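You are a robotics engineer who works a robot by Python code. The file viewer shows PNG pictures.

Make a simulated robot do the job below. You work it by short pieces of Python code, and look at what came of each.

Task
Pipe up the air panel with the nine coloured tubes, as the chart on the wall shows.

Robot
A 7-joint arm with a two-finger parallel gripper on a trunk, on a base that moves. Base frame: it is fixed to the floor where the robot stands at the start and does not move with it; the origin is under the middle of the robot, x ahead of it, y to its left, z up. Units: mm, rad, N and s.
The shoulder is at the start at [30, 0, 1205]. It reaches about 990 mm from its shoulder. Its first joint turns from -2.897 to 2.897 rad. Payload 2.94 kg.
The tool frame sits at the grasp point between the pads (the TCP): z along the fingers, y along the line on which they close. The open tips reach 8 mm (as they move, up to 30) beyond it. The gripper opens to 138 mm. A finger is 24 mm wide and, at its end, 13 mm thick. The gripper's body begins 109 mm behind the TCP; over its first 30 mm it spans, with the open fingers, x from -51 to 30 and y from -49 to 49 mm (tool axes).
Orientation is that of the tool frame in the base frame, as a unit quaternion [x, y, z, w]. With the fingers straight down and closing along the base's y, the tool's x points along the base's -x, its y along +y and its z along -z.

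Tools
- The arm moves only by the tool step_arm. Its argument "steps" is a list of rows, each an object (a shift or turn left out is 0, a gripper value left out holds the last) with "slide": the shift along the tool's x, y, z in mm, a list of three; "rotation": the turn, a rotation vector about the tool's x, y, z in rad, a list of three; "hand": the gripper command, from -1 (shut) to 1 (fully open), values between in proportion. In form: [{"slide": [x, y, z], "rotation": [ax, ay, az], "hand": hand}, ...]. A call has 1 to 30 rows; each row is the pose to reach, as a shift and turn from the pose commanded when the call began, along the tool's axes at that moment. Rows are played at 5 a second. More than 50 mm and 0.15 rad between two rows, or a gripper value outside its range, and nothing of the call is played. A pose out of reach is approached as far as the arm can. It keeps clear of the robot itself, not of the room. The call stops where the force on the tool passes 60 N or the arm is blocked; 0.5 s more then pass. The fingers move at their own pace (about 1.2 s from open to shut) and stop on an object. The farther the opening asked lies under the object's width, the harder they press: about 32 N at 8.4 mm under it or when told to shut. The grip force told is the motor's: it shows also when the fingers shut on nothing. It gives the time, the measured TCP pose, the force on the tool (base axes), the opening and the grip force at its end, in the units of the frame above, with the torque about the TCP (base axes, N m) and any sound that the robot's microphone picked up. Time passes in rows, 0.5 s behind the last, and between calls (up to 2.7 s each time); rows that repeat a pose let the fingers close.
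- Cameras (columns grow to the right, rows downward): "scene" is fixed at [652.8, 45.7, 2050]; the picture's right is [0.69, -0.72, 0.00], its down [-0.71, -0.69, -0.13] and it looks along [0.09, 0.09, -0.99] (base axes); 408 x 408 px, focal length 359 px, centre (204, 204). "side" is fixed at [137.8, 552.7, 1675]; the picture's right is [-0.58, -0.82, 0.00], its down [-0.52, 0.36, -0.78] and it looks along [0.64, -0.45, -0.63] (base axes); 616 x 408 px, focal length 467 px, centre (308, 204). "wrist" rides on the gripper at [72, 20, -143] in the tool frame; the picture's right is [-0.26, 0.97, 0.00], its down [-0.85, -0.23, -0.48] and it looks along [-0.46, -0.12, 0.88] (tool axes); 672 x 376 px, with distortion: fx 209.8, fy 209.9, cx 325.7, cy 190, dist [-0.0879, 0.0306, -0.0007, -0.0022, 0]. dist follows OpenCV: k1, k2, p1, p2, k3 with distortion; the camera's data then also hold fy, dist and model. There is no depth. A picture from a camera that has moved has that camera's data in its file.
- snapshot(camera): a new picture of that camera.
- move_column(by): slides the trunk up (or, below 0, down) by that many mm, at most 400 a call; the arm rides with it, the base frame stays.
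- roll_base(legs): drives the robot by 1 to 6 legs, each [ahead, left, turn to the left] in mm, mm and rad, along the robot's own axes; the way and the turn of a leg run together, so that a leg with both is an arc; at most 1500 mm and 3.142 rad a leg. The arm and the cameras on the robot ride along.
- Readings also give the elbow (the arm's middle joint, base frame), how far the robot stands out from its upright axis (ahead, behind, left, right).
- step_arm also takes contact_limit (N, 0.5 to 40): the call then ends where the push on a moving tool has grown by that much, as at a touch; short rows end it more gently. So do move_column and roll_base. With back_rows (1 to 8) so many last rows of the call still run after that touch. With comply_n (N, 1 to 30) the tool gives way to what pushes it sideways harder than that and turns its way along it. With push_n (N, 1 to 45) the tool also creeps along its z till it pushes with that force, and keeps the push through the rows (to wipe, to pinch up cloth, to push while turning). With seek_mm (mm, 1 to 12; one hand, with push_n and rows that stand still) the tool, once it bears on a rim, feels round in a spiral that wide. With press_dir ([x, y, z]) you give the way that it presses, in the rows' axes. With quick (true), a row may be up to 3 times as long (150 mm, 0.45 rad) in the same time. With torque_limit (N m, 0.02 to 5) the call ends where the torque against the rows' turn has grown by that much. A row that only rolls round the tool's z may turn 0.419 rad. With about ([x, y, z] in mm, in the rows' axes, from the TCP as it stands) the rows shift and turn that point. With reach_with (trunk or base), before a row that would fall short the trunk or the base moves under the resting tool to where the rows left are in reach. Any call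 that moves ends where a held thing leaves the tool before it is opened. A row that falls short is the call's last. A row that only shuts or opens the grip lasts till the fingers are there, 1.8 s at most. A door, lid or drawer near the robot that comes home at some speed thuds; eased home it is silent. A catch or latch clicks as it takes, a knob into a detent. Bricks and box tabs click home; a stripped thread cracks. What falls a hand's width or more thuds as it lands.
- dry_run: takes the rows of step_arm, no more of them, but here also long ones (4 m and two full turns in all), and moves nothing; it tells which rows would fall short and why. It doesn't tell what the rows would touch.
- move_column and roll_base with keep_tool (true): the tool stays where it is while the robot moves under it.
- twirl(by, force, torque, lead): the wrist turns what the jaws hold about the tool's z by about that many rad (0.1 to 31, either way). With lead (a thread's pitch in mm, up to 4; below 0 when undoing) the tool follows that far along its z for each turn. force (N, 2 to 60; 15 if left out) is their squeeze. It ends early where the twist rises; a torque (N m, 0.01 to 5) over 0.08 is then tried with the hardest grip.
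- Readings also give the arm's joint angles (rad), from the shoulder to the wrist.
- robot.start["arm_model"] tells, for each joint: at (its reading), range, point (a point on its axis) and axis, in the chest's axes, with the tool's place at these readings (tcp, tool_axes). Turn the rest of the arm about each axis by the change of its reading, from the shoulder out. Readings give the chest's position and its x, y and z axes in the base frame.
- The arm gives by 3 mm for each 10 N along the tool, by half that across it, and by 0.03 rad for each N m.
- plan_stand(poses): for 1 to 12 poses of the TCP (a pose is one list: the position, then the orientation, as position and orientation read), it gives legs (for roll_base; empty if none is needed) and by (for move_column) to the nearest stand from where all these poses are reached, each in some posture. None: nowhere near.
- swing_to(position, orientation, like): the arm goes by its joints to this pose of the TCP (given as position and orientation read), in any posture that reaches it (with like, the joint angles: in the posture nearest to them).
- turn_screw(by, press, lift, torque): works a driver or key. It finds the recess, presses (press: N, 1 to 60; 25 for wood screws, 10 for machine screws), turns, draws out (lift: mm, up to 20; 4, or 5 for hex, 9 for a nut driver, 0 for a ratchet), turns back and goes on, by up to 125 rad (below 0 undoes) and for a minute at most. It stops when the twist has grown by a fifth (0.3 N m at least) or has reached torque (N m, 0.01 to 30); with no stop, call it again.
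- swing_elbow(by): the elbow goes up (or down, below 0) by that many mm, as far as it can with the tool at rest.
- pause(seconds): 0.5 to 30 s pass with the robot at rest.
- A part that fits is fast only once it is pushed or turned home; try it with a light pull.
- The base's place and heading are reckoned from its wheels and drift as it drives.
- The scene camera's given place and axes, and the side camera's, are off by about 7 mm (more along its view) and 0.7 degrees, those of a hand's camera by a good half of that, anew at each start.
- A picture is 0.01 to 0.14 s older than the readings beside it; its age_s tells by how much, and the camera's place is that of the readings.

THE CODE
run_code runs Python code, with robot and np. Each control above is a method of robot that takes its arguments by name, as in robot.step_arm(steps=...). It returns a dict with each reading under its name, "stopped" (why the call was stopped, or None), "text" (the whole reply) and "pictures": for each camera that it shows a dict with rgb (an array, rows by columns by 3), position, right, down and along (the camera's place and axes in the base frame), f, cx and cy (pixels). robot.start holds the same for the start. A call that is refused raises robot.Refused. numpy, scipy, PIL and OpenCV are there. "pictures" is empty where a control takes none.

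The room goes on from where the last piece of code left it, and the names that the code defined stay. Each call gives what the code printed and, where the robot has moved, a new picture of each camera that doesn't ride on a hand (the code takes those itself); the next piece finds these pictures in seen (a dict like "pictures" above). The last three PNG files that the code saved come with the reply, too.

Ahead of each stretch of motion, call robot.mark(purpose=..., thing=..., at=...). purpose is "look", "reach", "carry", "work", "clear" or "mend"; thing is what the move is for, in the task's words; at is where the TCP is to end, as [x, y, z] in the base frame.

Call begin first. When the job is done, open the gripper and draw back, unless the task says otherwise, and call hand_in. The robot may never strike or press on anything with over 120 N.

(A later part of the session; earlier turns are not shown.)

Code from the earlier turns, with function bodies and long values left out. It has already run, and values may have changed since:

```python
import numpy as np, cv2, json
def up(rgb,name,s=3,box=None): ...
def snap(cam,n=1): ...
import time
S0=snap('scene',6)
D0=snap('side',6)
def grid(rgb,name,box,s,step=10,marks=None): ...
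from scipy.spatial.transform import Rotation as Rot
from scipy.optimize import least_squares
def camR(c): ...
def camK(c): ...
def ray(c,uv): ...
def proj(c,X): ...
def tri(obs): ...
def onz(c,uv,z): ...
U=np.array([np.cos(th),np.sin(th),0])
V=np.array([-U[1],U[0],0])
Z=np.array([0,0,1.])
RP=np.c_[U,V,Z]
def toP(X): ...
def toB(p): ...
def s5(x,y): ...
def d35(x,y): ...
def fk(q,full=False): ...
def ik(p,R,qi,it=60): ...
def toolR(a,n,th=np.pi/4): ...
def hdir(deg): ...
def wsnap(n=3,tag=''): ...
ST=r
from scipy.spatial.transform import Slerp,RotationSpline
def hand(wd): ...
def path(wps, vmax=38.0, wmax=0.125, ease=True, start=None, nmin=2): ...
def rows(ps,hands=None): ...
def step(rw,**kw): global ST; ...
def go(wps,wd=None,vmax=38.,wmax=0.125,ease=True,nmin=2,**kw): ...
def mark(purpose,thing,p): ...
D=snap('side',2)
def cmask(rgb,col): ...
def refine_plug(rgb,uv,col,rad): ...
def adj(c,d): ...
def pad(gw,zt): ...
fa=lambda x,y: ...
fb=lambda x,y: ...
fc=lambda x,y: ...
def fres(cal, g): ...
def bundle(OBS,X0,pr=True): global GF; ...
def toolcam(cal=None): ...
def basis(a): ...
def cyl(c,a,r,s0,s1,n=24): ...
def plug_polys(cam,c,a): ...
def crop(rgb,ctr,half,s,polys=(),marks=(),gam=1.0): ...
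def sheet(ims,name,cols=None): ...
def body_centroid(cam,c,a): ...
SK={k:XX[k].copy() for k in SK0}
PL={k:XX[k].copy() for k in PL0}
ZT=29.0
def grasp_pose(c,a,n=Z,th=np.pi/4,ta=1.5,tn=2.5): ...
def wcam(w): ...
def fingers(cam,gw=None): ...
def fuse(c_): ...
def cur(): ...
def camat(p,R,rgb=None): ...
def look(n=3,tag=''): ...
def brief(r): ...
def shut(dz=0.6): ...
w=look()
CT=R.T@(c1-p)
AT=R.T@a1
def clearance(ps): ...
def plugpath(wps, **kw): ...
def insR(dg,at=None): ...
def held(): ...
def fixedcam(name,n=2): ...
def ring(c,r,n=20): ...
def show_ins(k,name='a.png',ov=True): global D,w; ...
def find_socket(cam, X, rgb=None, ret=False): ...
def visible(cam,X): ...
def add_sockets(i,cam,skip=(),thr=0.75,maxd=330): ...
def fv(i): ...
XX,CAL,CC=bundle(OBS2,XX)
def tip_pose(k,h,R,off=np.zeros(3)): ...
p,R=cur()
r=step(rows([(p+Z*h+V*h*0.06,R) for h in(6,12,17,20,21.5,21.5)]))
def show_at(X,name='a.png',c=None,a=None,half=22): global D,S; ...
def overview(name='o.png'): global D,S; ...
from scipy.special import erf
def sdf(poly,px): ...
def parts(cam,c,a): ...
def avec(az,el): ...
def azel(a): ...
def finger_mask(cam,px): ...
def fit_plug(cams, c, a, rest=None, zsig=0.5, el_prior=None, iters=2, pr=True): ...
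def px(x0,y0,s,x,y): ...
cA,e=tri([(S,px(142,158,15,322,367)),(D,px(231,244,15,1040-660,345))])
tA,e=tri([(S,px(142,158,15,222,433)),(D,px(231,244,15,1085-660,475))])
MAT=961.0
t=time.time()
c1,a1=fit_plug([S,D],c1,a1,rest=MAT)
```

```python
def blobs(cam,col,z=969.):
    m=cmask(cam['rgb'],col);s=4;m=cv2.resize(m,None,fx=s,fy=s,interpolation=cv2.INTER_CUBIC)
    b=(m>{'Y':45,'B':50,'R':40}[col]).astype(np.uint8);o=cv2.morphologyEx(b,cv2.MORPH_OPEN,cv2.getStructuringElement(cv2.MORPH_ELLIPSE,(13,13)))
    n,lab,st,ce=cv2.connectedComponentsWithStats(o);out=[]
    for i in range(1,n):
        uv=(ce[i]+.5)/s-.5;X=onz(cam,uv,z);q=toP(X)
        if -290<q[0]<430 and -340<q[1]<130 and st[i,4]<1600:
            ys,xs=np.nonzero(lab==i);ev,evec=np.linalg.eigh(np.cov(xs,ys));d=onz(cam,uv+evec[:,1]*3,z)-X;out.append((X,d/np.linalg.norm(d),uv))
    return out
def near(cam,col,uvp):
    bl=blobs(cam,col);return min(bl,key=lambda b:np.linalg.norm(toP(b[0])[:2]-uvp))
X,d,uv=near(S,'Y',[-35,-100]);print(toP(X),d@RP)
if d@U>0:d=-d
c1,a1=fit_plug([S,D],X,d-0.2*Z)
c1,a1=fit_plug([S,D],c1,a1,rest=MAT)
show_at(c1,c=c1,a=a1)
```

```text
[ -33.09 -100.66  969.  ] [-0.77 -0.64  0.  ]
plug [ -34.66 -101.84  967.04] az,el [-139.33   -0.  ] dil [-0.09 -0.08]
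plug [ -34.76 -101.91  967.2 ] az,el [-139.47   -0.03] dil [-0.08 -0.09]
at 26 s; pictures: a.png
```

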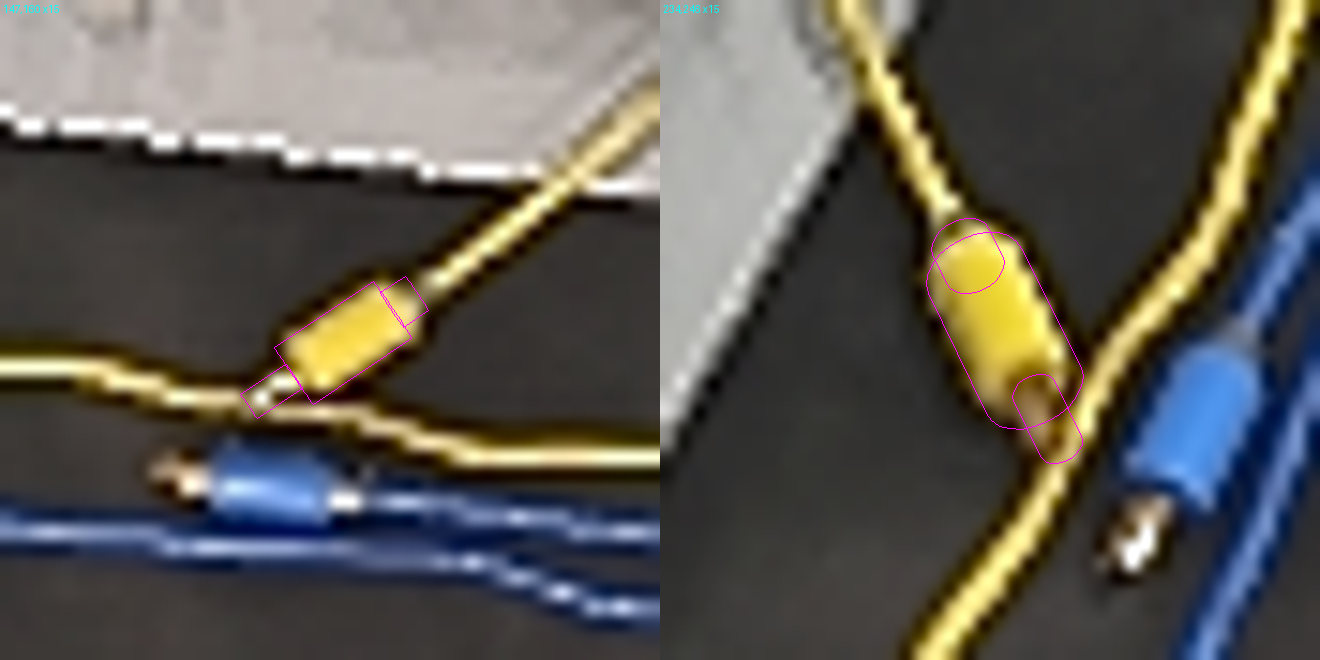

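```python
def tube_score(cams,col):
    ms=[]
    for cam in cams:
        f=cam['rgb'].astype(np.float32);m=cmask(cam['rgb'],col);ms.append(cv2.GaussianBlur(np.clip(m/60,0,1).astype(np.float32),(0,0),0.6))
    def sc(X):
        o=[]
        for cam,m in zip(cams,ms):
            uv=proj(cam,X).reshape(-1,2).astype(np.float32);o.append(cv2.remap(m,uv[None,:,0],uv[None,:,1],cv2.INTER_LINEAR)[0])
        return np.array(o)
    return sc
def trace(cams,col,p0,d0,n=23,L=15.,end=None,beam=150):
    sc=tube_score(cams,col);rng=np.random.default_rng(0);B=[([p0],d0,0.)]
    for i in range(n):
        Ps=np.array([b[0][-1] for b in B]);Ds=np.array([b[1] for b in B]);K=120
        nd=Ds[:,None]+rng.normal(0,0.2,(len(B),K,3));nd/=np.linalg.norm(nd,axis=2,keepdims=True);np_=Ps[:,None]+nd*L
        s1=sc(np_.reshape(-1,3));s2=sc((np_-nd*L/2).reshape(-1,3))
        v=(s1.sum(0)+s2.sum(0)).reshape(len(B),K)/2-3*(1-(nd*Ds[:,None]).sum(2))+np.array([b[2] for b in B])[:,None]-(np_[...,2]<MAT)*2
        if end is not None: v-=np.clip(np.linalg.norm(np_-end,axis=2)-(n-1-i)*L-8,0,None)*0.05
        ix=np.argsort(-v.ravel())[:beam];B=[(B[j//K][0]+[np_[j//K,j%K]],nd[j//K,j%K],v.ravel()[j]) for j in ix]
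    return np.array(B[0][0])
tb=trace([S,D],'Y',c1-a1*18,-a1,end=SK['LIFT-']+Z*30)
print(toP(tb).round().T)
sheet([crop(S['rgb'],(205,165),(70,50),6,marks=proj(S,tb)),crop(D['rgb'],(250,210),(60,75),4,marks=proj(D,tb))],'a.png')
BOX=[((-51,30),(-49,49),(-200,-109)),((-85,-45),(-25,25),(-195,-135)),((50,105),(0,50),(-180,-125)),((-14,14),(7,45),(-109,-40)),((-14,14),(-45,-7),(-109,-40)),((-55,55),(-55,55),(-330,-200))]
def hand_dist(p,R,X):
    Y=(X-p)@R;o=[]
    for b in BOX:
        b=np.array(b,float);d=np.maximum(b[:,0]-Y,Y-b[:,1]);o.append(np.where((d<0).all(1),d.max(1),np.linalg.norm(np.clip(d,0,None),axis=1)).min())
    return np.array(o)
for t_ in(45,38,30):
    p,R=grasp_pose(c1,a1,th=np.radians(t_));print(t_,hand_dist(p,R,tb).round())
```

```text
[[ -21.  -10.    1.   12.   22.   32.   42.   50.   57.   64.   71.   80.   90.  101.  112.  124.  138.  153.  167.  182.  195.  205.  210.  213.]
 [ -90.  -80.  -70.  -60.  -50.  -42.  -34.  -26.  -19.  -12.   -6.    1.    7.   11.   14.   18.   19.   21.   23.   24.   22.   20.   17.   17.]
 [ 967.  968.  971.  974.  978.  986.  994. 1004. 1015. 1026. 1038. 1048. 1057. 1066. 1076. 1085. 1090. 1089. 1086. 1081. 1074. 1063. 1049. 1034.]]
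45 [  3. -13. 104.  36.  36.   8.]
38 [ 21.  -7. 123.  43.  44.  35.]
30 [ 41.  17. 143.  52.  52.  68.]
at 26 s; pictures: a.png
```

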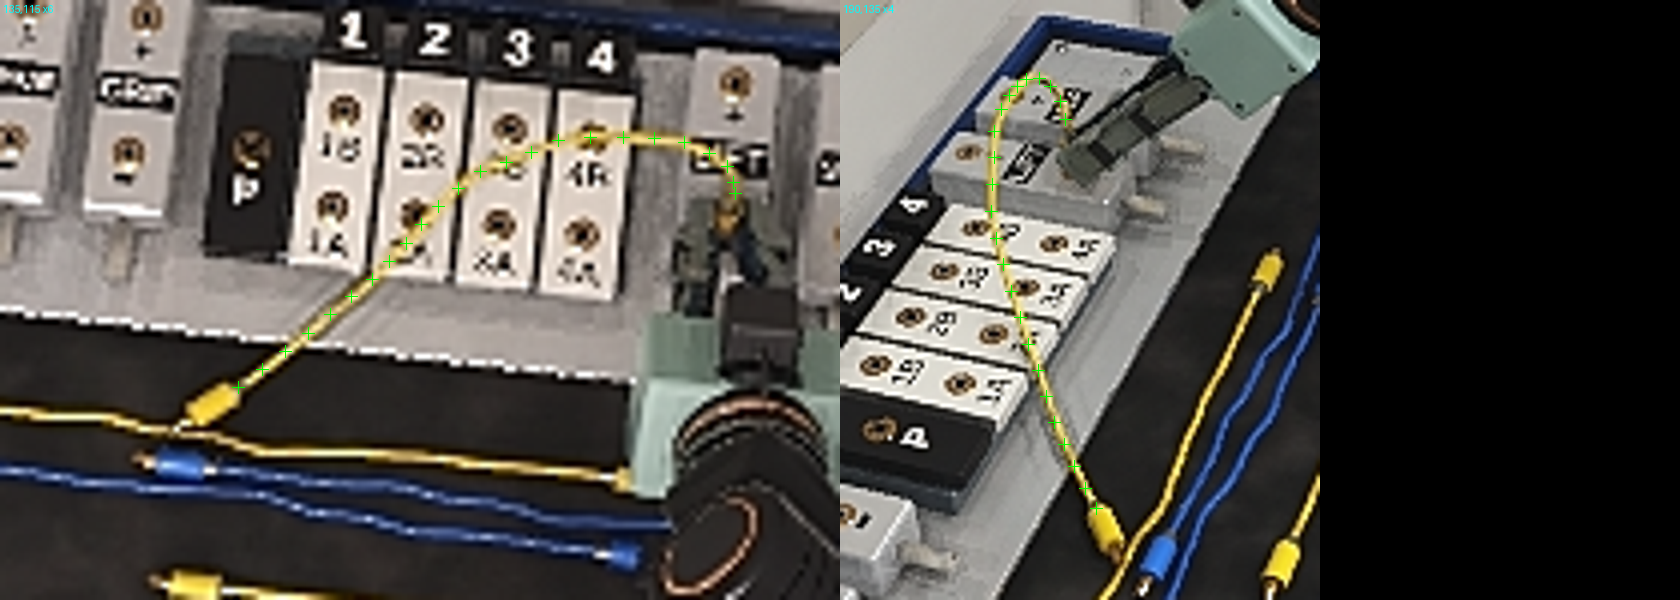

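```python
def grasp_pose(c,a,n=Z,th=np.pi/4,da=0.):
    R=toolR(a,n,th);a=np.array(a,float)/np.linalg.norm(a);n=np.array(n,float);n=n-a*(a@n);n/=np.linalg.norm(n)
    return c+(10-12*np.cos(th)+da)*a+(-6+12*np.sin(th))*n-ZT*R[:,2],R
p,R=cur()
def boxpolys(cam,p,R): return [cv2.convexHull(proj(cam,p+np.array([[x,y,z] for x in b[0] for y in b[1] for z in b[2]])@R.T).astype(np.float32)).reshape(-1,2) for b in BOX]
sheet([crop(S['rgb'],proj(S,p-R[:,2]*130),50,7,boxpolys(S,p,R),gam=.6),crop(D['rgb'],proj(D,p-R[:,2]*130),50,7,boxpolys(D,p,R),gam=.6)],'a.png')
a1=avec(azel(a1)[0],0);pg,Rg=grasp_pose(c1,a1,th=np.radians(30))
sl=Slerp([0,1],Rot.from_matrix([R,Rg]))
wps=[(p-R[:,2]*45,R),(toB([90,-110,1085]),sl(.5).as_matrix()),(pg+Z*35,Rg)]
ps,s=path(wps);print(len(ps),clearance(ps));print(np.array([hand_dist(*x,tb).min() for x in ps]).round())
print(robot.dry_run(steps=rows(ps+[(pg,Rg)]))['text'])
```

```text
15 ('min z', np.float64(1060.0), 'max v', np.float64(70.0))
[ 61.  84.  95. 103. 112. 118. 123. 124. 121. 116. 110.  91.  69.  47.  40.]
every row is in reach
at 26 s; pictures: scene, side, a.png
```

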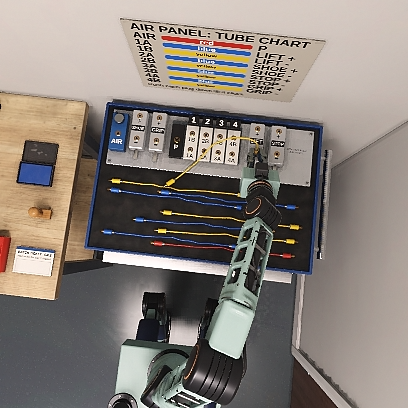

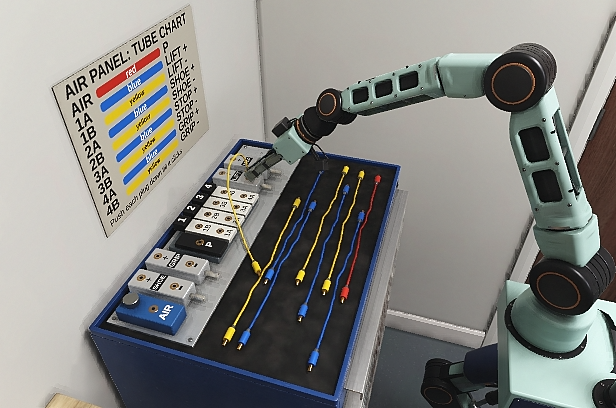

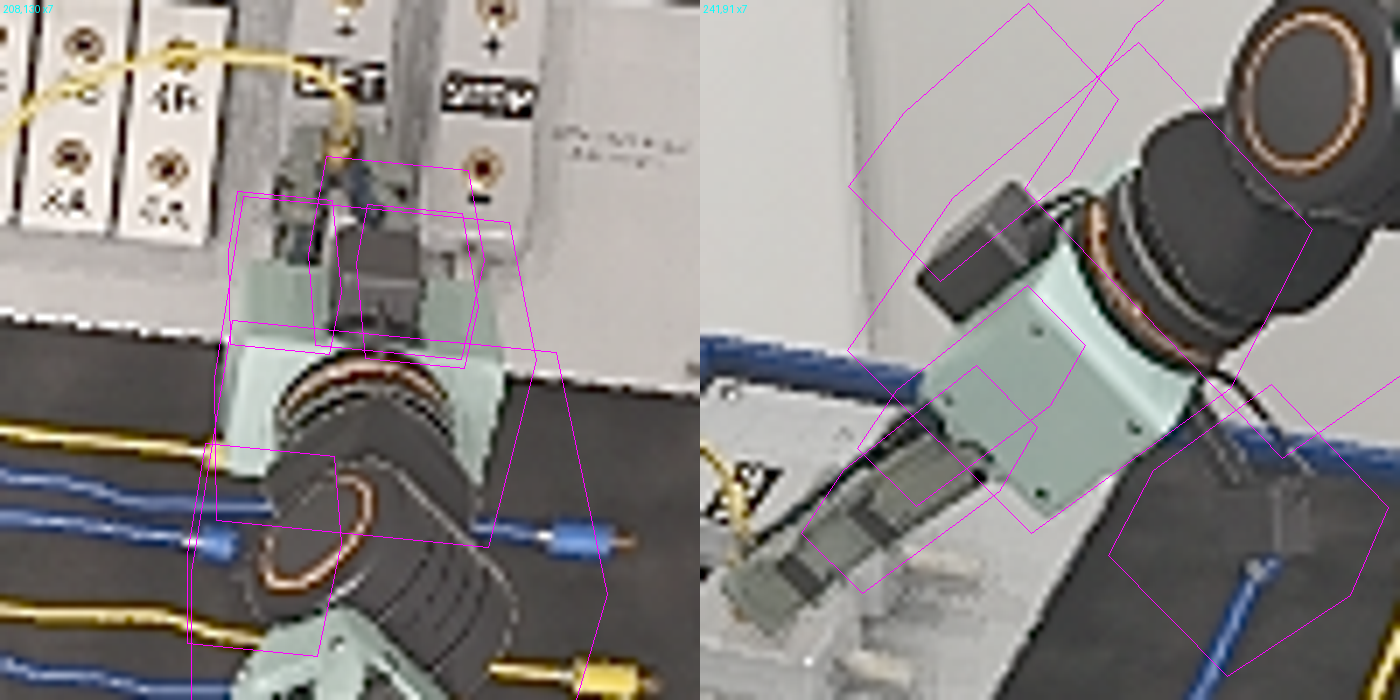

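```python
BOX=[((-30,30),(-49,49),(-172,-109)),((-52,-30),(-17,17),(-168,-120)),((58,98),(5,42),(-172,-132)),((-14,14),(7,42),(-109,-40)),((-14,14),(-42,-7),(-109,-40)),((-42,42),(-42,42),(-330,-172)),((-13,13),(7,30),(-40,10)),((-13,13),(-30,-7),(-40,10))]
HP=np.array([[x,y,z] for b in BOX[:3]+BOX[5:6] for x in b[0] for y in b[1] for z in b[2]],float)
TH=np.radians(35)
pg,Rg=grasp_pose(c1,a1,th=TH);p,R=cur()
sl=Slerp([0,1],Rot.from_matrix([R,Rg]))
wps=[(p-R[:,2]*45,R),(toB([90,-110,1085]),sl(.5).as_matrix()),(pg+Z*35,Rg)]
ps,s=path(wps);print(len(ps),clearance(ps),hand_dist(pg,Rg,tb).round())
print(robot.dry_run(steps=rows(ps+[(pg,Rg)]))['text'])
mark('clear','yellow tube plug in LIFT -',wps[0][0])
step(rows([(p-Z*4,R),(p-Z*4,R),(p-R[:,2]*14,R),(p-R[:,2]*40,R)],[hand(24)]*4))
mark('reach','yellow tube, other plug',pg)
ps,s=path(wps[1:]);k=int(np.argmin(abs(s-0.55)))
step(rows(ps[:k+1],[hand(22)]*(k+1)))
W1=look();W1['gw']=ST['grip_width']
go([wps[2]])
W2=look();W2['gw']=ST['grip_width']
c1,a1=fit_plug([W1,W2],c1,a1)
D=fixedcam('side');c1,a1=fit_plug([W1,W2,D],c1,a1,rest=MAT)
sheet([crop(w_['rgb'],proj(w_,c1),36,8,plug_polys(w_,c1,a1),gam=.7) for w_ in(W1,W2)]+[crop(D['rgb'],proj(D,c1),18,16,plug_polys(D,c1,a1))],'a.png')
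```

```text
16 ('min z', np.float64(1066.0), 'max v', np.float64(86.0)) [ 48.  27. 137.  45.  45.  50.  12.  12.]
would fall short: row 16 (row 16: joint 6 at its end (1 is at the shoulder); short by 8.0 mm and 0.035 rad; another posture of the arm reaches the last pose; with reach_with the robot looks for a place from which the rows are in reach)
t 27.3 P [ 212.1   -37.68 1058.56] F [-0.28  0.46 -1.1 ] gw 23.6 gf 0.1 stop None {}
t 29.4 P [  82.24 -109.38 1087.04] F [-0.1 -0.3  0.3] gw 21.5 gf 0.1 stop None {}
t 31.5 P [ -17.95  -93.29 1028.56] F [-0.04  0.28 -0.8 ] gw 21.5 gf 0.2 stop None {'out of reach, approached as far as the arm can': 'row 8 (row 8: joint 6 at its end (1 is at the shoulder); short by 7.0 mm and 0.035 rad)'}
plug [ -34.46 -101.    965.54] az,el [-137.6     4.35] dil [0.57 1.11]
plug [ -33.63 -100.99  966.95] az,el [-139.3     0.43] dil [ 0.28  0.47 -0.16]
at 32 s; pictures: scene, side, a.png
```

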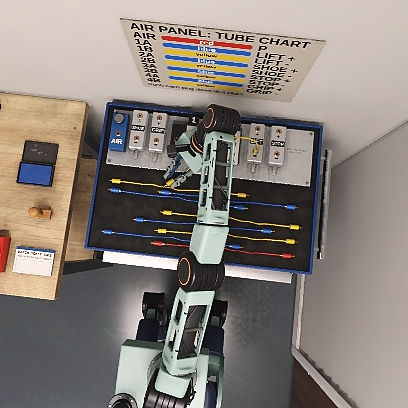

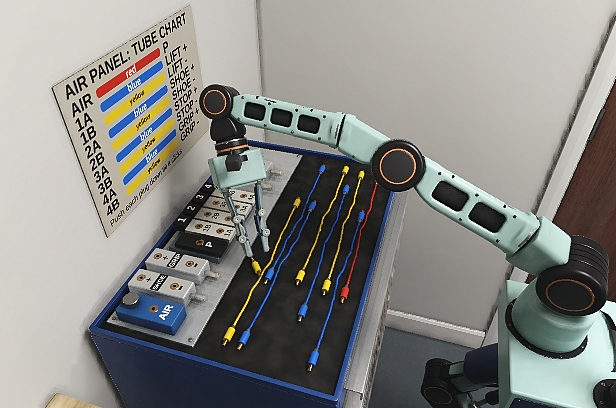

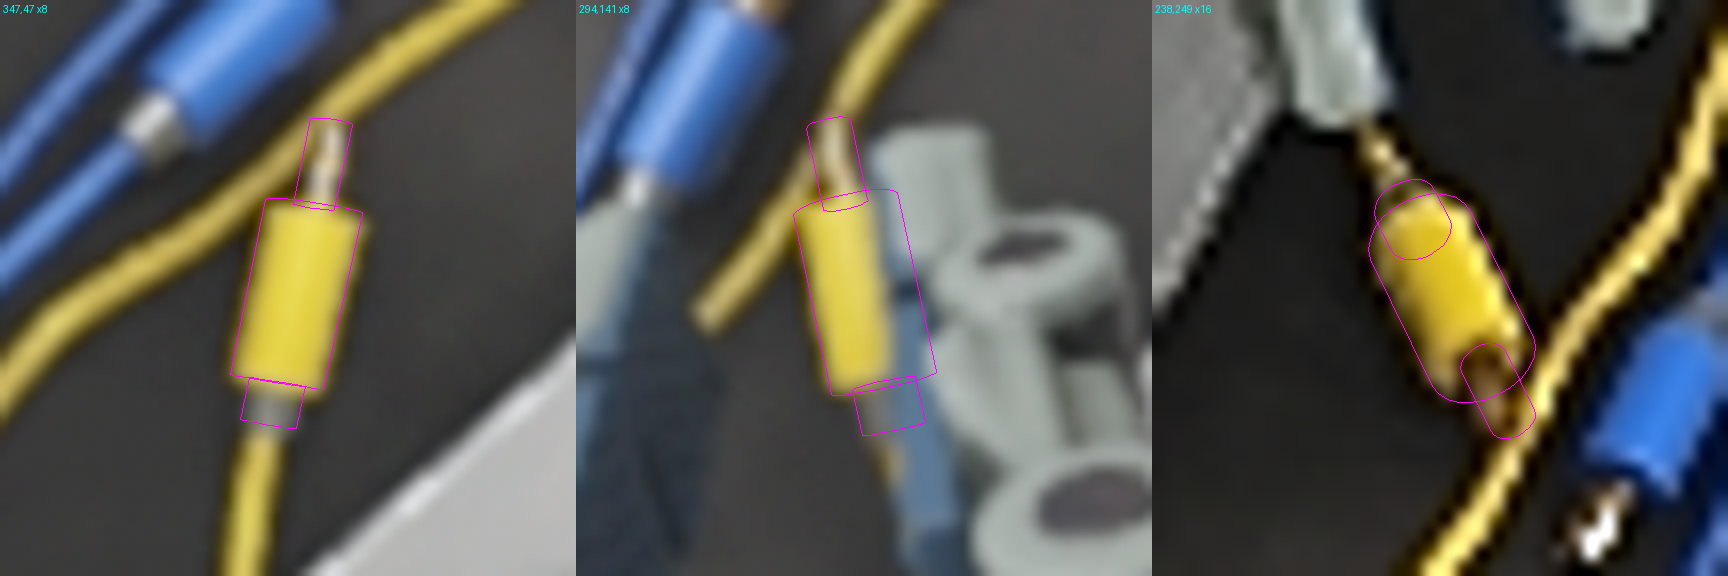

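```python
c1,a1=fit_plug([W1,W2],c1,a1,rest=MAT,zsig=0.1,el_prior=(0,0.01))
def reach_ok(ps):
    t=robot.dry_run(steps=rows(ps))['text']
    if not t.startswith('every row'): print('DRY:',t);return False
    return True
def descend_grasp(c,a,th,wd=22,da=0.,flat=True):
    global CT,AT,w
    pg,Rg=grasp_pose(c,a,th=th,da=da);p,R=cur();h0=p[2]-pg[2]
    sl=Slerp([0,1],Rot.from_matrix([R,Rg]));hs=[h for h in(26,21,16,11,7,4,2,0,-2,-4.5) if h<h0-2]
    ps=[]
    for h in hs:
        f=float(np.clip((h0-h)/max(h0-16,4),0,1));q=p+(pg-p)*f;q[2]=pg[2]+h;ps.append((q,sl(f).as_matrix()))
    assert reach_ok(ps)
    ps+=[(pg-Z*3.3,Rg)]
    r=step(rows(ps,[hand(wd)]*len(ps)),contact_limit=2.5,back_rows=1)
    p,R=cur();print('grasp error',(p-pg)@RP)
    w=look(2);w['gw']=ST['grip_width']
    return pg,Rg
pg,Rg=descend_grasp(c1,a1,TH)
sheet([crop(w['rgb'],proj(w,c1),36,8,plug_polys(w,c1,a1),gam=.7)],'a.png')
```

```text
plug [ -33.17 -101.09  967.98] az,el [-139.48    0.2 ] dil [0.25 0.07]
t 34.5 P [-20.54 -91.59 990.53] F [0.14 0.52 1.5 ] gw 21.5 gf 0.1 stop stopped in row 11: the force on the tool changed by as much as was asked; the commanded pose now lies on the row's line, as far along as the tool got {'stopped in row 11': "the force on the tool changed by as much as was asked; the commanded pose now lies on the row's line, as far along as the tool got"}
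grasp error [ 0.06 -1.25 -2.04]
at 35 s; pictures: scene, side, a.png
```

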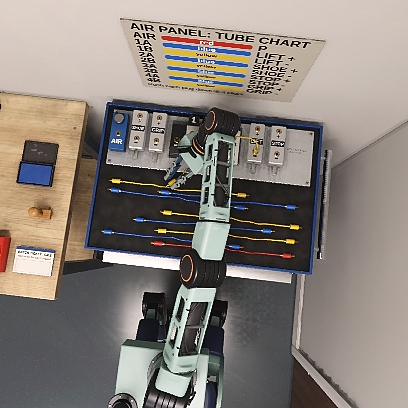

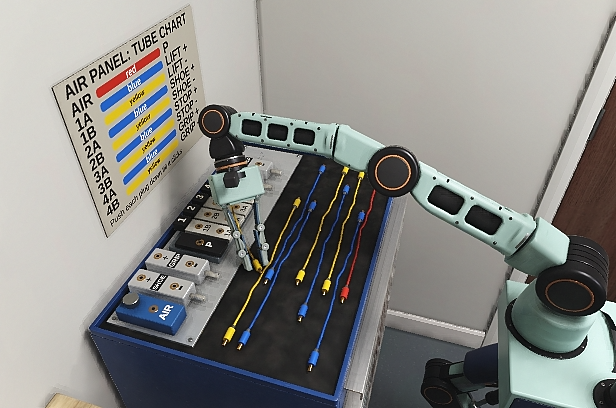

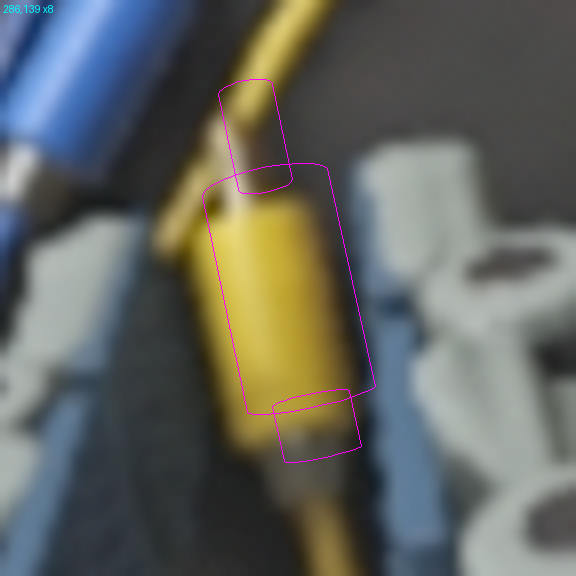

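```python
c2,a2=fit_plug([w],c1-a1*3,a1,rest=MAT,zsig=0.1,el_prior=(0,0.01))
print((c2-c1)@RP)
sheet([crop(w_['rgb'],proj(w_,c1),(90,60),4,plug_polys(w_,c2,a2)+plug_polys(w_,XX['B1L'],-U),gam=.7) for w_ in(W2,w)],'a.png')
D=fixedcam('side');sheet([crop(D['rgb'],proj(D,c1+Z*50),(50,70),7,plug_polys(D,c1,a1),marks=proj(D,tb))],'b.png')
```

```text
plug [ -29.15 -101.04  968.38] az,el [-136.87    1.69] dil [-0.1]
[4.02 0.05 0.4 ]
at 35 s; pictures: a.png, b.png
```

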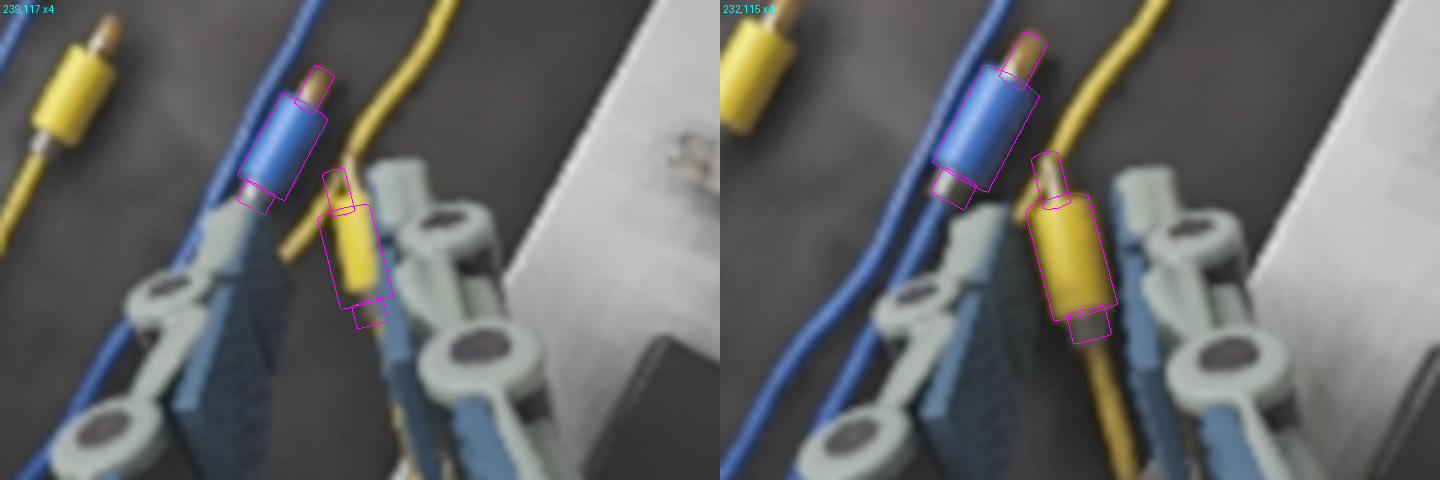

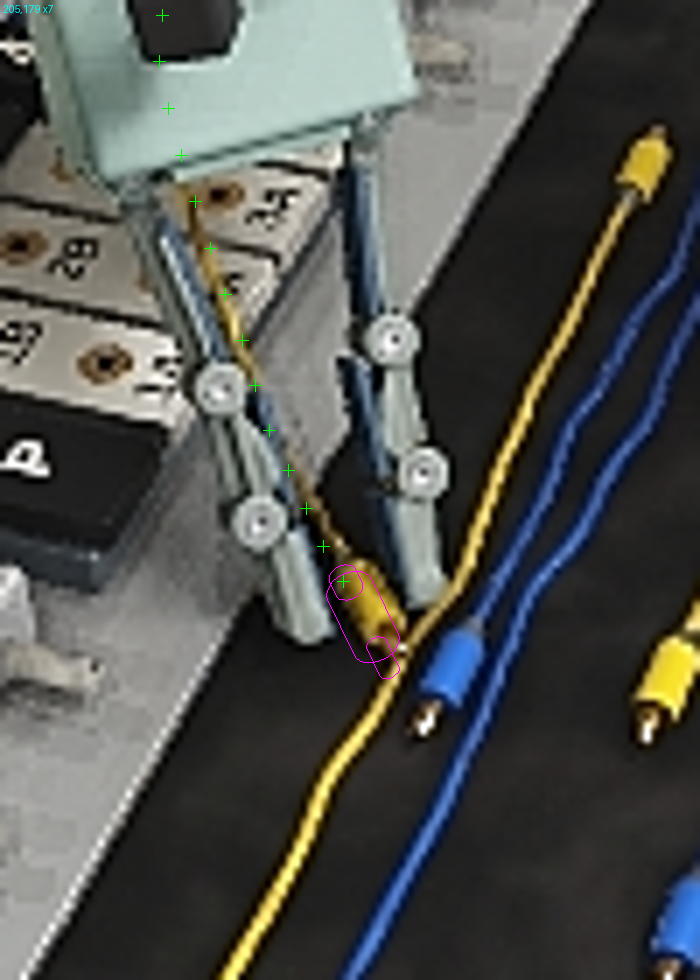

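```python
def close_on(c,a,th,dz=0.8,da=0.):
    global CT,AT,w
    pg,Rg=grasp_pose(c,a,th=th,da=da);p,R=cur();q=pg.copy();q[2]=p[2]+dz
    step(rows([(q,Rg)]*3,[hand(ST['grip_width']-3.5),hand(14),-1.0]))
    p,R=cur();CT=R.T@(c-p);CT[1]=0;AT=R.T@a;AT[1]=0;AT/=np.linalg.norm(AT)
    w=look(2);c,a=held();print('CT',CT,'AT',AT)
    return crop(w['rgb'],proj(w,c),30,10,plug_polys(w,c,a),gam=.7)
a2=avec(azel(a2)[0],0);c2[2]=968.0
sheet([close_on(c2,a2,TH)],'a.png')
def carry_plan(k,dg=0,lift=35,via=None,h=15,hz=58):
    p,R=cur();c,a=held();Ri=insR(dg);sl=Slerp([0,1],Rot.from_matrix([R,Ri]));s_=SK[k];hd=hdir(dg)
    e=s_+Z*hz+hd*8
    if via is None:
        m=(c+e)/2;m[2]=e[2]+8;via=[(m,0.6)]
    wps=[(c+Z*lift,sl(0.07).as_matrix())]+[(v,sl(f).as_matrix() if np.isscalar(f) else f) for v,f in via]+[(e,sl(0.98).as_matrix()),(s_+Z*(23+h),Ri)]
    ps,s=plugpath(wps);print(len(ps),clearance(ps));return ps,Ri
ps,Ri=carry_plan('1B',via=[(toB([-15,-45,1055]),0.6)]);print(reach_ok(ps))
```

```text
t 36.1 P [-17.81 -91.24 989.32] F [-0.4 -0.2  0.9] gw 13.0 gf 31.6 stop None {'mean force': [0.02, -0.07, 0.5]}
CT [ 0.1   0.   26.06] AT [0.82 0.   0.57]
16 ('min z', np.float64(1044.0), 'max v', np.float64(80.0))
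True
at 36 s; pictures: scene, side, a.png
```

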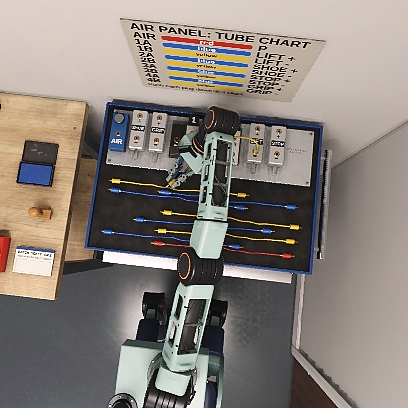

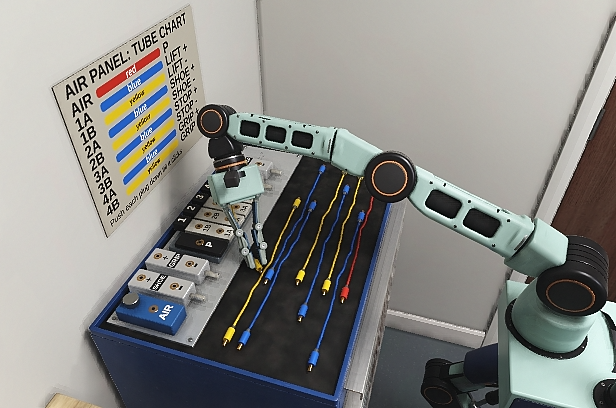

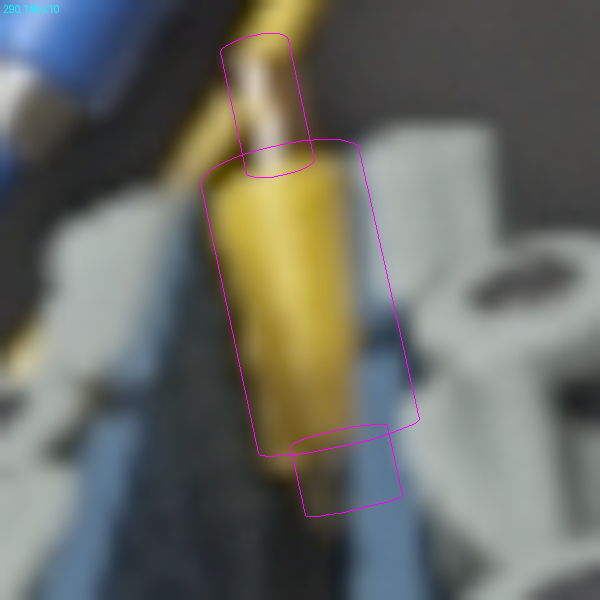

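```python
def fixCT(da=0.,c1n=-6.8):
    global CT
    n=np.array([AT[2],0,-AT[0]]);C1=np.array([-12,0,29.]);C2=np.array([12,0,29.])
    CT=CT+n*((C1-CT)@n-c1n)+AT*da;print('CT',CT,'C2.a',(C2-CT)@AT)
fixCT(-1.0)
ps,Ri=carry_plan('1B',via=[(toB([-15,-45,1055]),0.6)])
assert reach_ok(ps)
mark('carry','yellow tube plug to 1B',ps[-1][0])
step(rows(ps))
show_ins('1B')
```

```text
CT [-2.16  0.   27.57] C2.a 12.43821438765421
16 ('min z', np.float64(1043.0), 'max v', np.float64(80.0))
t 39.8 P [  19.82   24.92 1051.44] F [-1.12 -0.15  0.5 ] gw 13.0 gf 31.8 stop None {}
tip-socket [ 1.04 -1.87 18.12] axis [-0. -0. -1.]
at 40 s; pictures: scene, side, a.png
```

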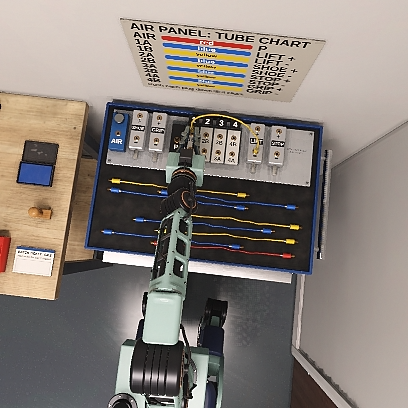

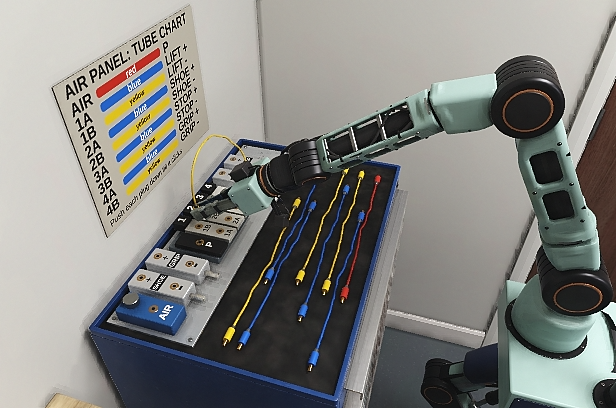

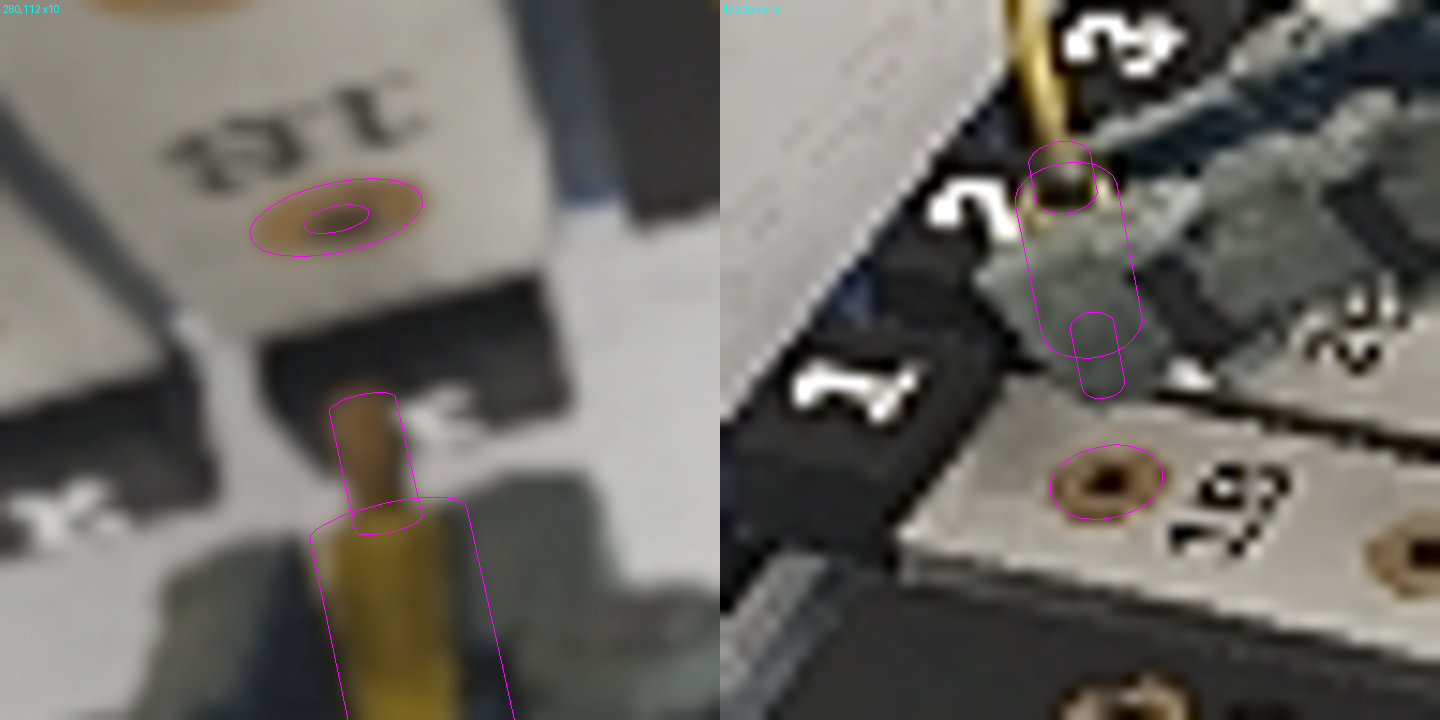

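```python
def tip_err(k):
    c,a=held();return (c+a*23-SK[k])@RP
def enter(k,Ri,off=np.zeros(3),lim=6):
    h0=tip_err(k)[2];hs=[h for h in(13,9,6,3.5,1.5,-0.5,-2.5,-4.5,-6.5,-8.5) if h<h0-1.5]
    r=step(rows([tip_pose(k,h,Ri,off) for h in hs]),contact_limit=lim);e=tip_err(k);print('tip',e);return e
def press(k,Ri,total=None):
    p,R=cur();e=tip_err(k);F=ST['contact_force'][2];hd=-Ri[:,2]*[1,1,0];hd/=np.linalg.norm(hd)
    total=total or (e[2]+11)+(22-max(F,0))*0.72
    hs=np.linspace(0,total,9)[1:]
    r=step(rows([(p-Z*h+hd*h*0.13,R) for h in hs]),contact_limit=30);print('tip',tip_err(k),'heard',r.get('heard'));return r.get('heard')
def pull(k,Ri,f=5):
    p,R=cur();F=ST['contact_force'][2];total=(F+f)*0.72;hd=-Ri[:,2]*[1,1,0];hd/=np.linalg.norm(hd)
    r=step(rows([(p+Z*h-hd*h*0.08,R) for h in total*np.array([.3,.6,.85,1])]));print('tip',tip_err(k));return ST['contact_force'][2],tip_err(k)[2]
def insert(k,Ri,thing,off=np.zeros(3)):
    mark('work',f'{thing} into {k}',tip_pose(k,-11,Ri)[0])
    e=enter(k,Ri,off)
    if e[2]>-3.5: print('NOT IN');return False
    hd=press(k,Ri)
    if not hd: print('NO SNAP');return False
    F,h=pull(k,Ri)
    return F<-2.5 and h<-8
ok=insert('1B',Ri,'yellow tube plug');print(ok)
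show_ins('1B',ov=False)
```

```text
t 42.4 P [  17.88   26.65 1028.24] F [0.21 0.6  0.1 ] gw 13.0 gf 32.0 stop stopped in row 10: the force on the tool changed by as much as was asked; the commanded pose now lies on the row's line, as far along as the tool got {'stopped in row 10': "the force on the tool changed by as much as was asked; the commanded pose now lies on the row's line, as far along as the tool got"}
tip [-0.69  0.32 -4.78]
t 44.4 P [  17.16   25.66 1022.25] F [ 0.8   0.39 21.8 ] gw 13.0 gf 31.7 stop None {'heard': 'snap'}
tip [ -1.62   0.11 -10.24] heard snap
t 45.5 P [  16.74   27.22 1023.39] F [-1.37 -0.97 -6.5 ] gw 13.0 gf 32.1 stop None {}
tip [ -1.75   0.25 -10.05]
True
tip-socket [ -1.75   0.25 -10.05] axis [ 0.   -0.01 -1.  ]
at 45 s; pictures: scene, side, a.png
```

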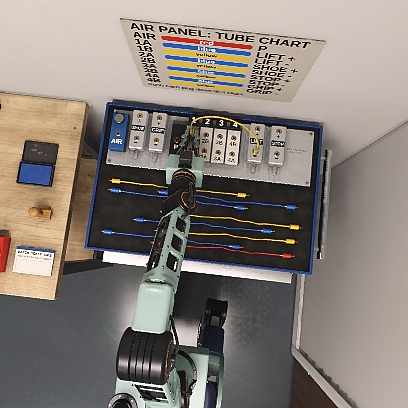

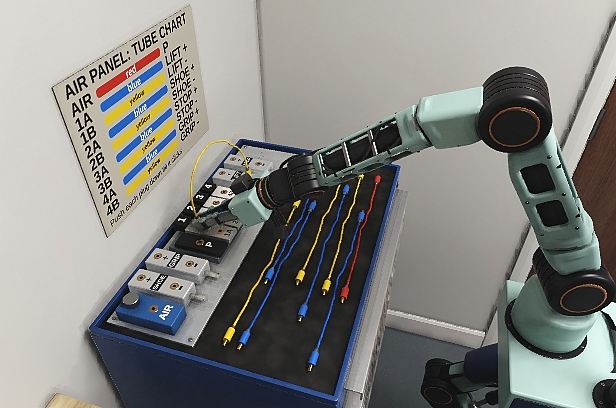

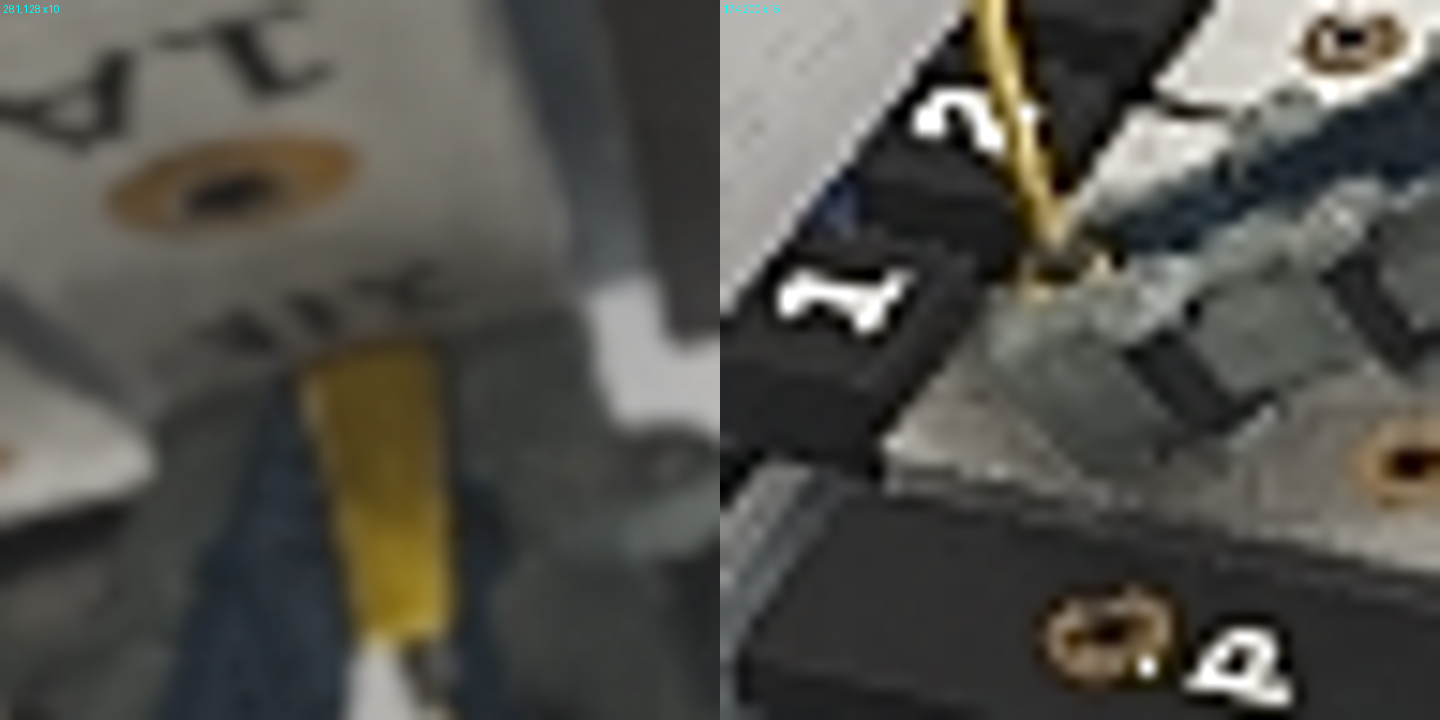

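```python
def release(thing,back=40,wd=24,flat=False):
    p,R=cur();F=ST['contact_force'][2];d=-R[:,2]
    if flat: d=d*[1,1,0.35];d/=np.linalg.norm(d)
    mark('clear',thing,p+d*back);dz=Z*min(F,0)*0.5
    step(rows([(p+dz,R),(p+dz,R),(p+dz+d*back*.35,R),(p+dz+d*back,R)],[hand(wd)]*4))
def approach(c,a,th,thing,via=None,wd=22,hov=24,split=None,zmid=1075):
    global W1,W2
    pg,Rg=grasp_pose(c,a,th=th);p,R=cur();sl=Slerp([0,1],Rot.from_matrix([R,Rg]))
    if via is None:
        m=toP((p+pg)/2);m[1]=min(m[1],-85);m[2]=zmid;via=[(toB(m),.55)]
    wps=[(v,sl(f).as_matrix() if np.isscalar(f) else f) for v,f in via]+[(pg+Z*hov,Rg)]
    ps,s=path(wps);print(len(ps),clearance(ps))
    assert reach_ok(ps+[(pg,Rg)])
    mark('reach',thing,pg);W1=None
    if split:
        k=int(np.argmin(abs(s-split)));step(rows(ps[:k+1],[hand(wd)]*(k+1)));W1=look();W1['gw']=ST['grip_width'];ps=ps[k+1:]
    step(rows(ps,[hand(wd)]*len(ps)));W2=look();W2['gw']=ST['grip_width']
def refine_flat(c,a,name='a.png'):
    c2,a2=fit_plug([W2],c,a,rest=MAT,zsig=0.1,el_prior=(0,0.01));a2=avec(azel(a2)[0],0);print('shift',(c2-c)@RP)
    sheet([crop(W2['rgb'],proj(W2,c2),(60,40),7,plug_polys(W2,c2,a2),gam=.7)],name);return c2,a2
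release('yellow tube plug in 1B')
TH=np.radians(42)
approach(XX['Y2L'],-U,TH,'second yellow tube, left plug',wd=18)
c1,a1=refine_flat(XX['Y2L'],-U)
cb,ab=fit_plug([W2],XX['B2L'],-U,rest=MAT,zsig=0.1,el_prior=(0,0.01));print(toP(XX['B2L']))
S=fixedcam('scene');D=fixedcam('side')
ARCH={}
ARCH['Y1']=trace([S,D],'Y',SK['1B']+Z*30,Z,end=SK['LIFT-']+Z*30);print(toP(ARCH['Y1']).round().T)
```

```text
t 46.7 P [  15.53   -4.4  1045.3 ] F [-0.36  0.52  1.1 ] gw 24.0 gf 0.2 stop None {}
19 ('min z', np.float64(1051.0), 'max v', np.float64(-57.0))
t 50.9 P [-178.25 -115.9  1014.78] F [ 0.83 -0.89  0.2 ] gw 17.5 gf 0.0 stop None {}
plug [-199.41 -114.06  968.02] az,el [-178.35   -0.11] dil [0.07]
shift [-1.37 -1.26 -0.24]
plug [-198.79 -136.03  968.  ] az,el [-164.73    0.01] dil [0.11]
[-197.52 -141.54  968.34]
[[  19.   17.   18.   20.   24.   30.   36.   42.   46.   47.   51.   60.   74.   88.  101.  114.  126.  136.  147.  160.  171.  182.  194.  202.]
 [  51.   52.   54.   56.   56.   56.   55.   52.   47.   41.   34.   26.   20.   17.   15.   13.   13.   14.   14.   18.   23.   29.   32.   30.]
 [1026. 1041. 1056. 1071. 1085. 1099. 1113. 1126. 1140. 1153. 1166. 1175. 1177. 1173. 1166. 1158. 1149. 1138. 1128. 1121. 1112. 1105. 1095. 1083.]]
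at 51 s; pictures: scene, side, a.png
```

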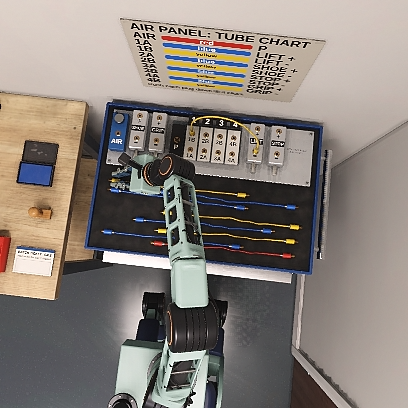

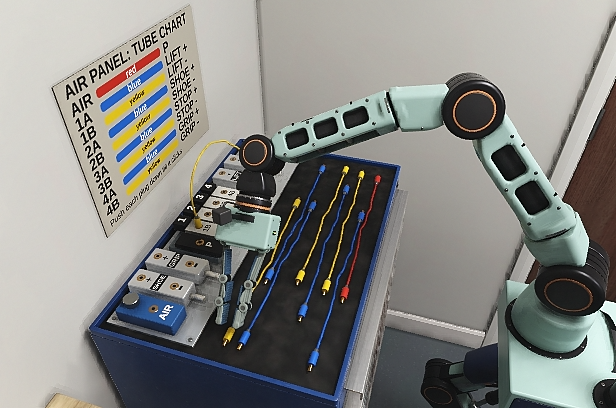

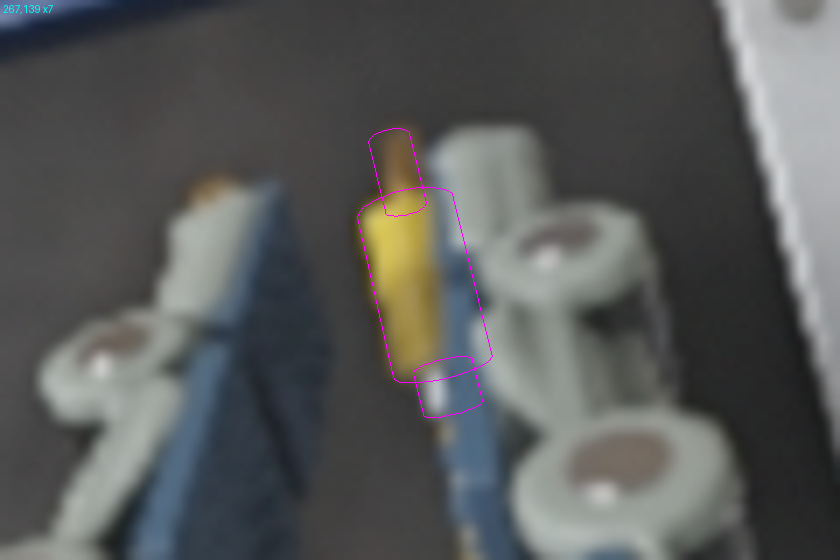

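```python
a1=avec(np.radians(-179.3),0)
pg,Rg=descend_grasp(c1+V*1.0,a1,TH,wd=18.5,da=-0.5)
def check_grasp(c,a):
    p,R=cur();C1=p+R@np.array([-12,0,29.]);rest=C1[2]-0.3
    c2,a2=fit_plug([w],c+Z*(rest+7-c[2]),a,rest=rest,zsig=0.1,el_prior=(0,0.01));a2=avec(azel(a2)[0],0)
    Y=R.T@(c2-p);A=R.T@a2;print('corner z',C1[2].round(1),'lateral',Y[1].round(1),'C2.a',((np.array([12,0,29.])-Y)@A).round(1),'yaw',np.degrees(A[1]).round(1))
    return c2,a2,crop(w['rgb'],proj(w,c2),(40,34),7,plug_polys(w,c2,a2),gam=.7)
c2,a2,im=check_grasp(c1,a1);sheet([im],'a.png')
```

```text
t 53.4 P [-179.3  -111.23  989.45] F [-0.13  0.98 -0.1 ] gw 17.5 gf 0.1 stop stopped in row 10: the force on the tool changed by as much as was asked; the commanded pose now lies on the row's line, as far along as the tool got {'stopped in row 10': "the force on the tool changed by as much as was asked; the commanded pose now lies on the row's line, as far along as the tool got"}
grasp error [ 1.29  1.59 -2.15]
plug [-199.85 -114.56  967.23] az,el [-184.64   -3.28] dil [-0.09]
corner z 959.9 lateral -3.2 C2.a 8.0 yaw 5.2
at 53 s; pictures: scene, side, a.png
```

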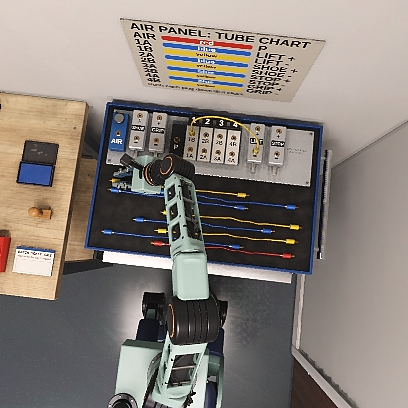

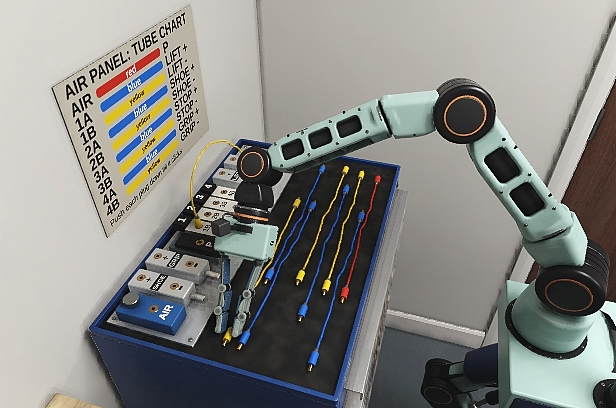

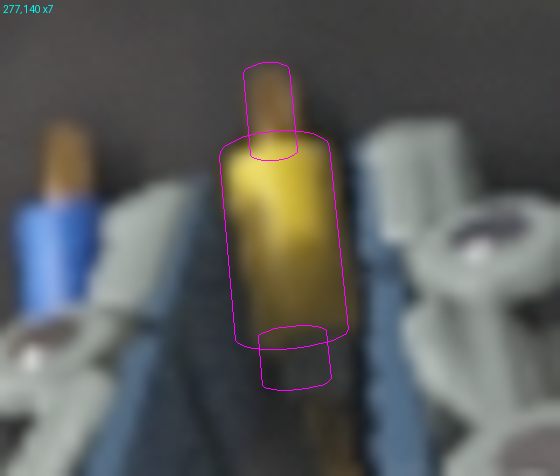

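```python
def close_here(c,a,c2a=None,shift=0.,dz=0.6):
    global CT,AT,w
    p,R=cur();q=p+Z*dz+a*shift
    step(rows([(q,R)]*2,[hand(14),-1.0]))
    p,R=cur();AT=R.T@a;AT[1]=0;AT/=np.linalg.norm(AT);CT=R.T@(c-p);CT[1]=0;fixCT()
    if c2a is not None: fixCT((np.array([12,0,29.])-CT)@AT-c2a)
    w=look(2);c,a=held()
    return crop(w['rgb'],proj(w,c),(40,34),7,plug_polys(w,c,a),gam=.7)
im=close_here(c2,a1,c2a=9.0);sheet([im],'g.png')
assert 11<ST['grip_width']<14.5
ps,Ri=carry_plan('GRIP-');assert reach_ok(ps)
mark('carry','yellow tube plug to GRIP -',ps[-1][0])
step(rows(ps))
show_ins('GRIP-')
```

```text
t 54.2 P [-178.5  -111.89  990.31] F [ 0.07  0.58 -0.5 ] gw 12.7 gf 31.4 stop None {}
CT [ 0.63  0.   31.23] C2.a 6.9539917557366735
CT [-0.89  0.   29.86] C2.a 9.0
19 ('min z', np.float64(1065.0), 'max v', np.float64(-51.0))
t 58.6 P [ -89.4    -4.49 1052.57] F [ 0.52  0.36 -0.4 ] gw 12.7 gf 31.5 stop None {}
tip-socket [-2.07  1.2  13.95] axis [ 0. -0. -1.]
at 59 s; pictures: scene, side, g.png, a.png
```

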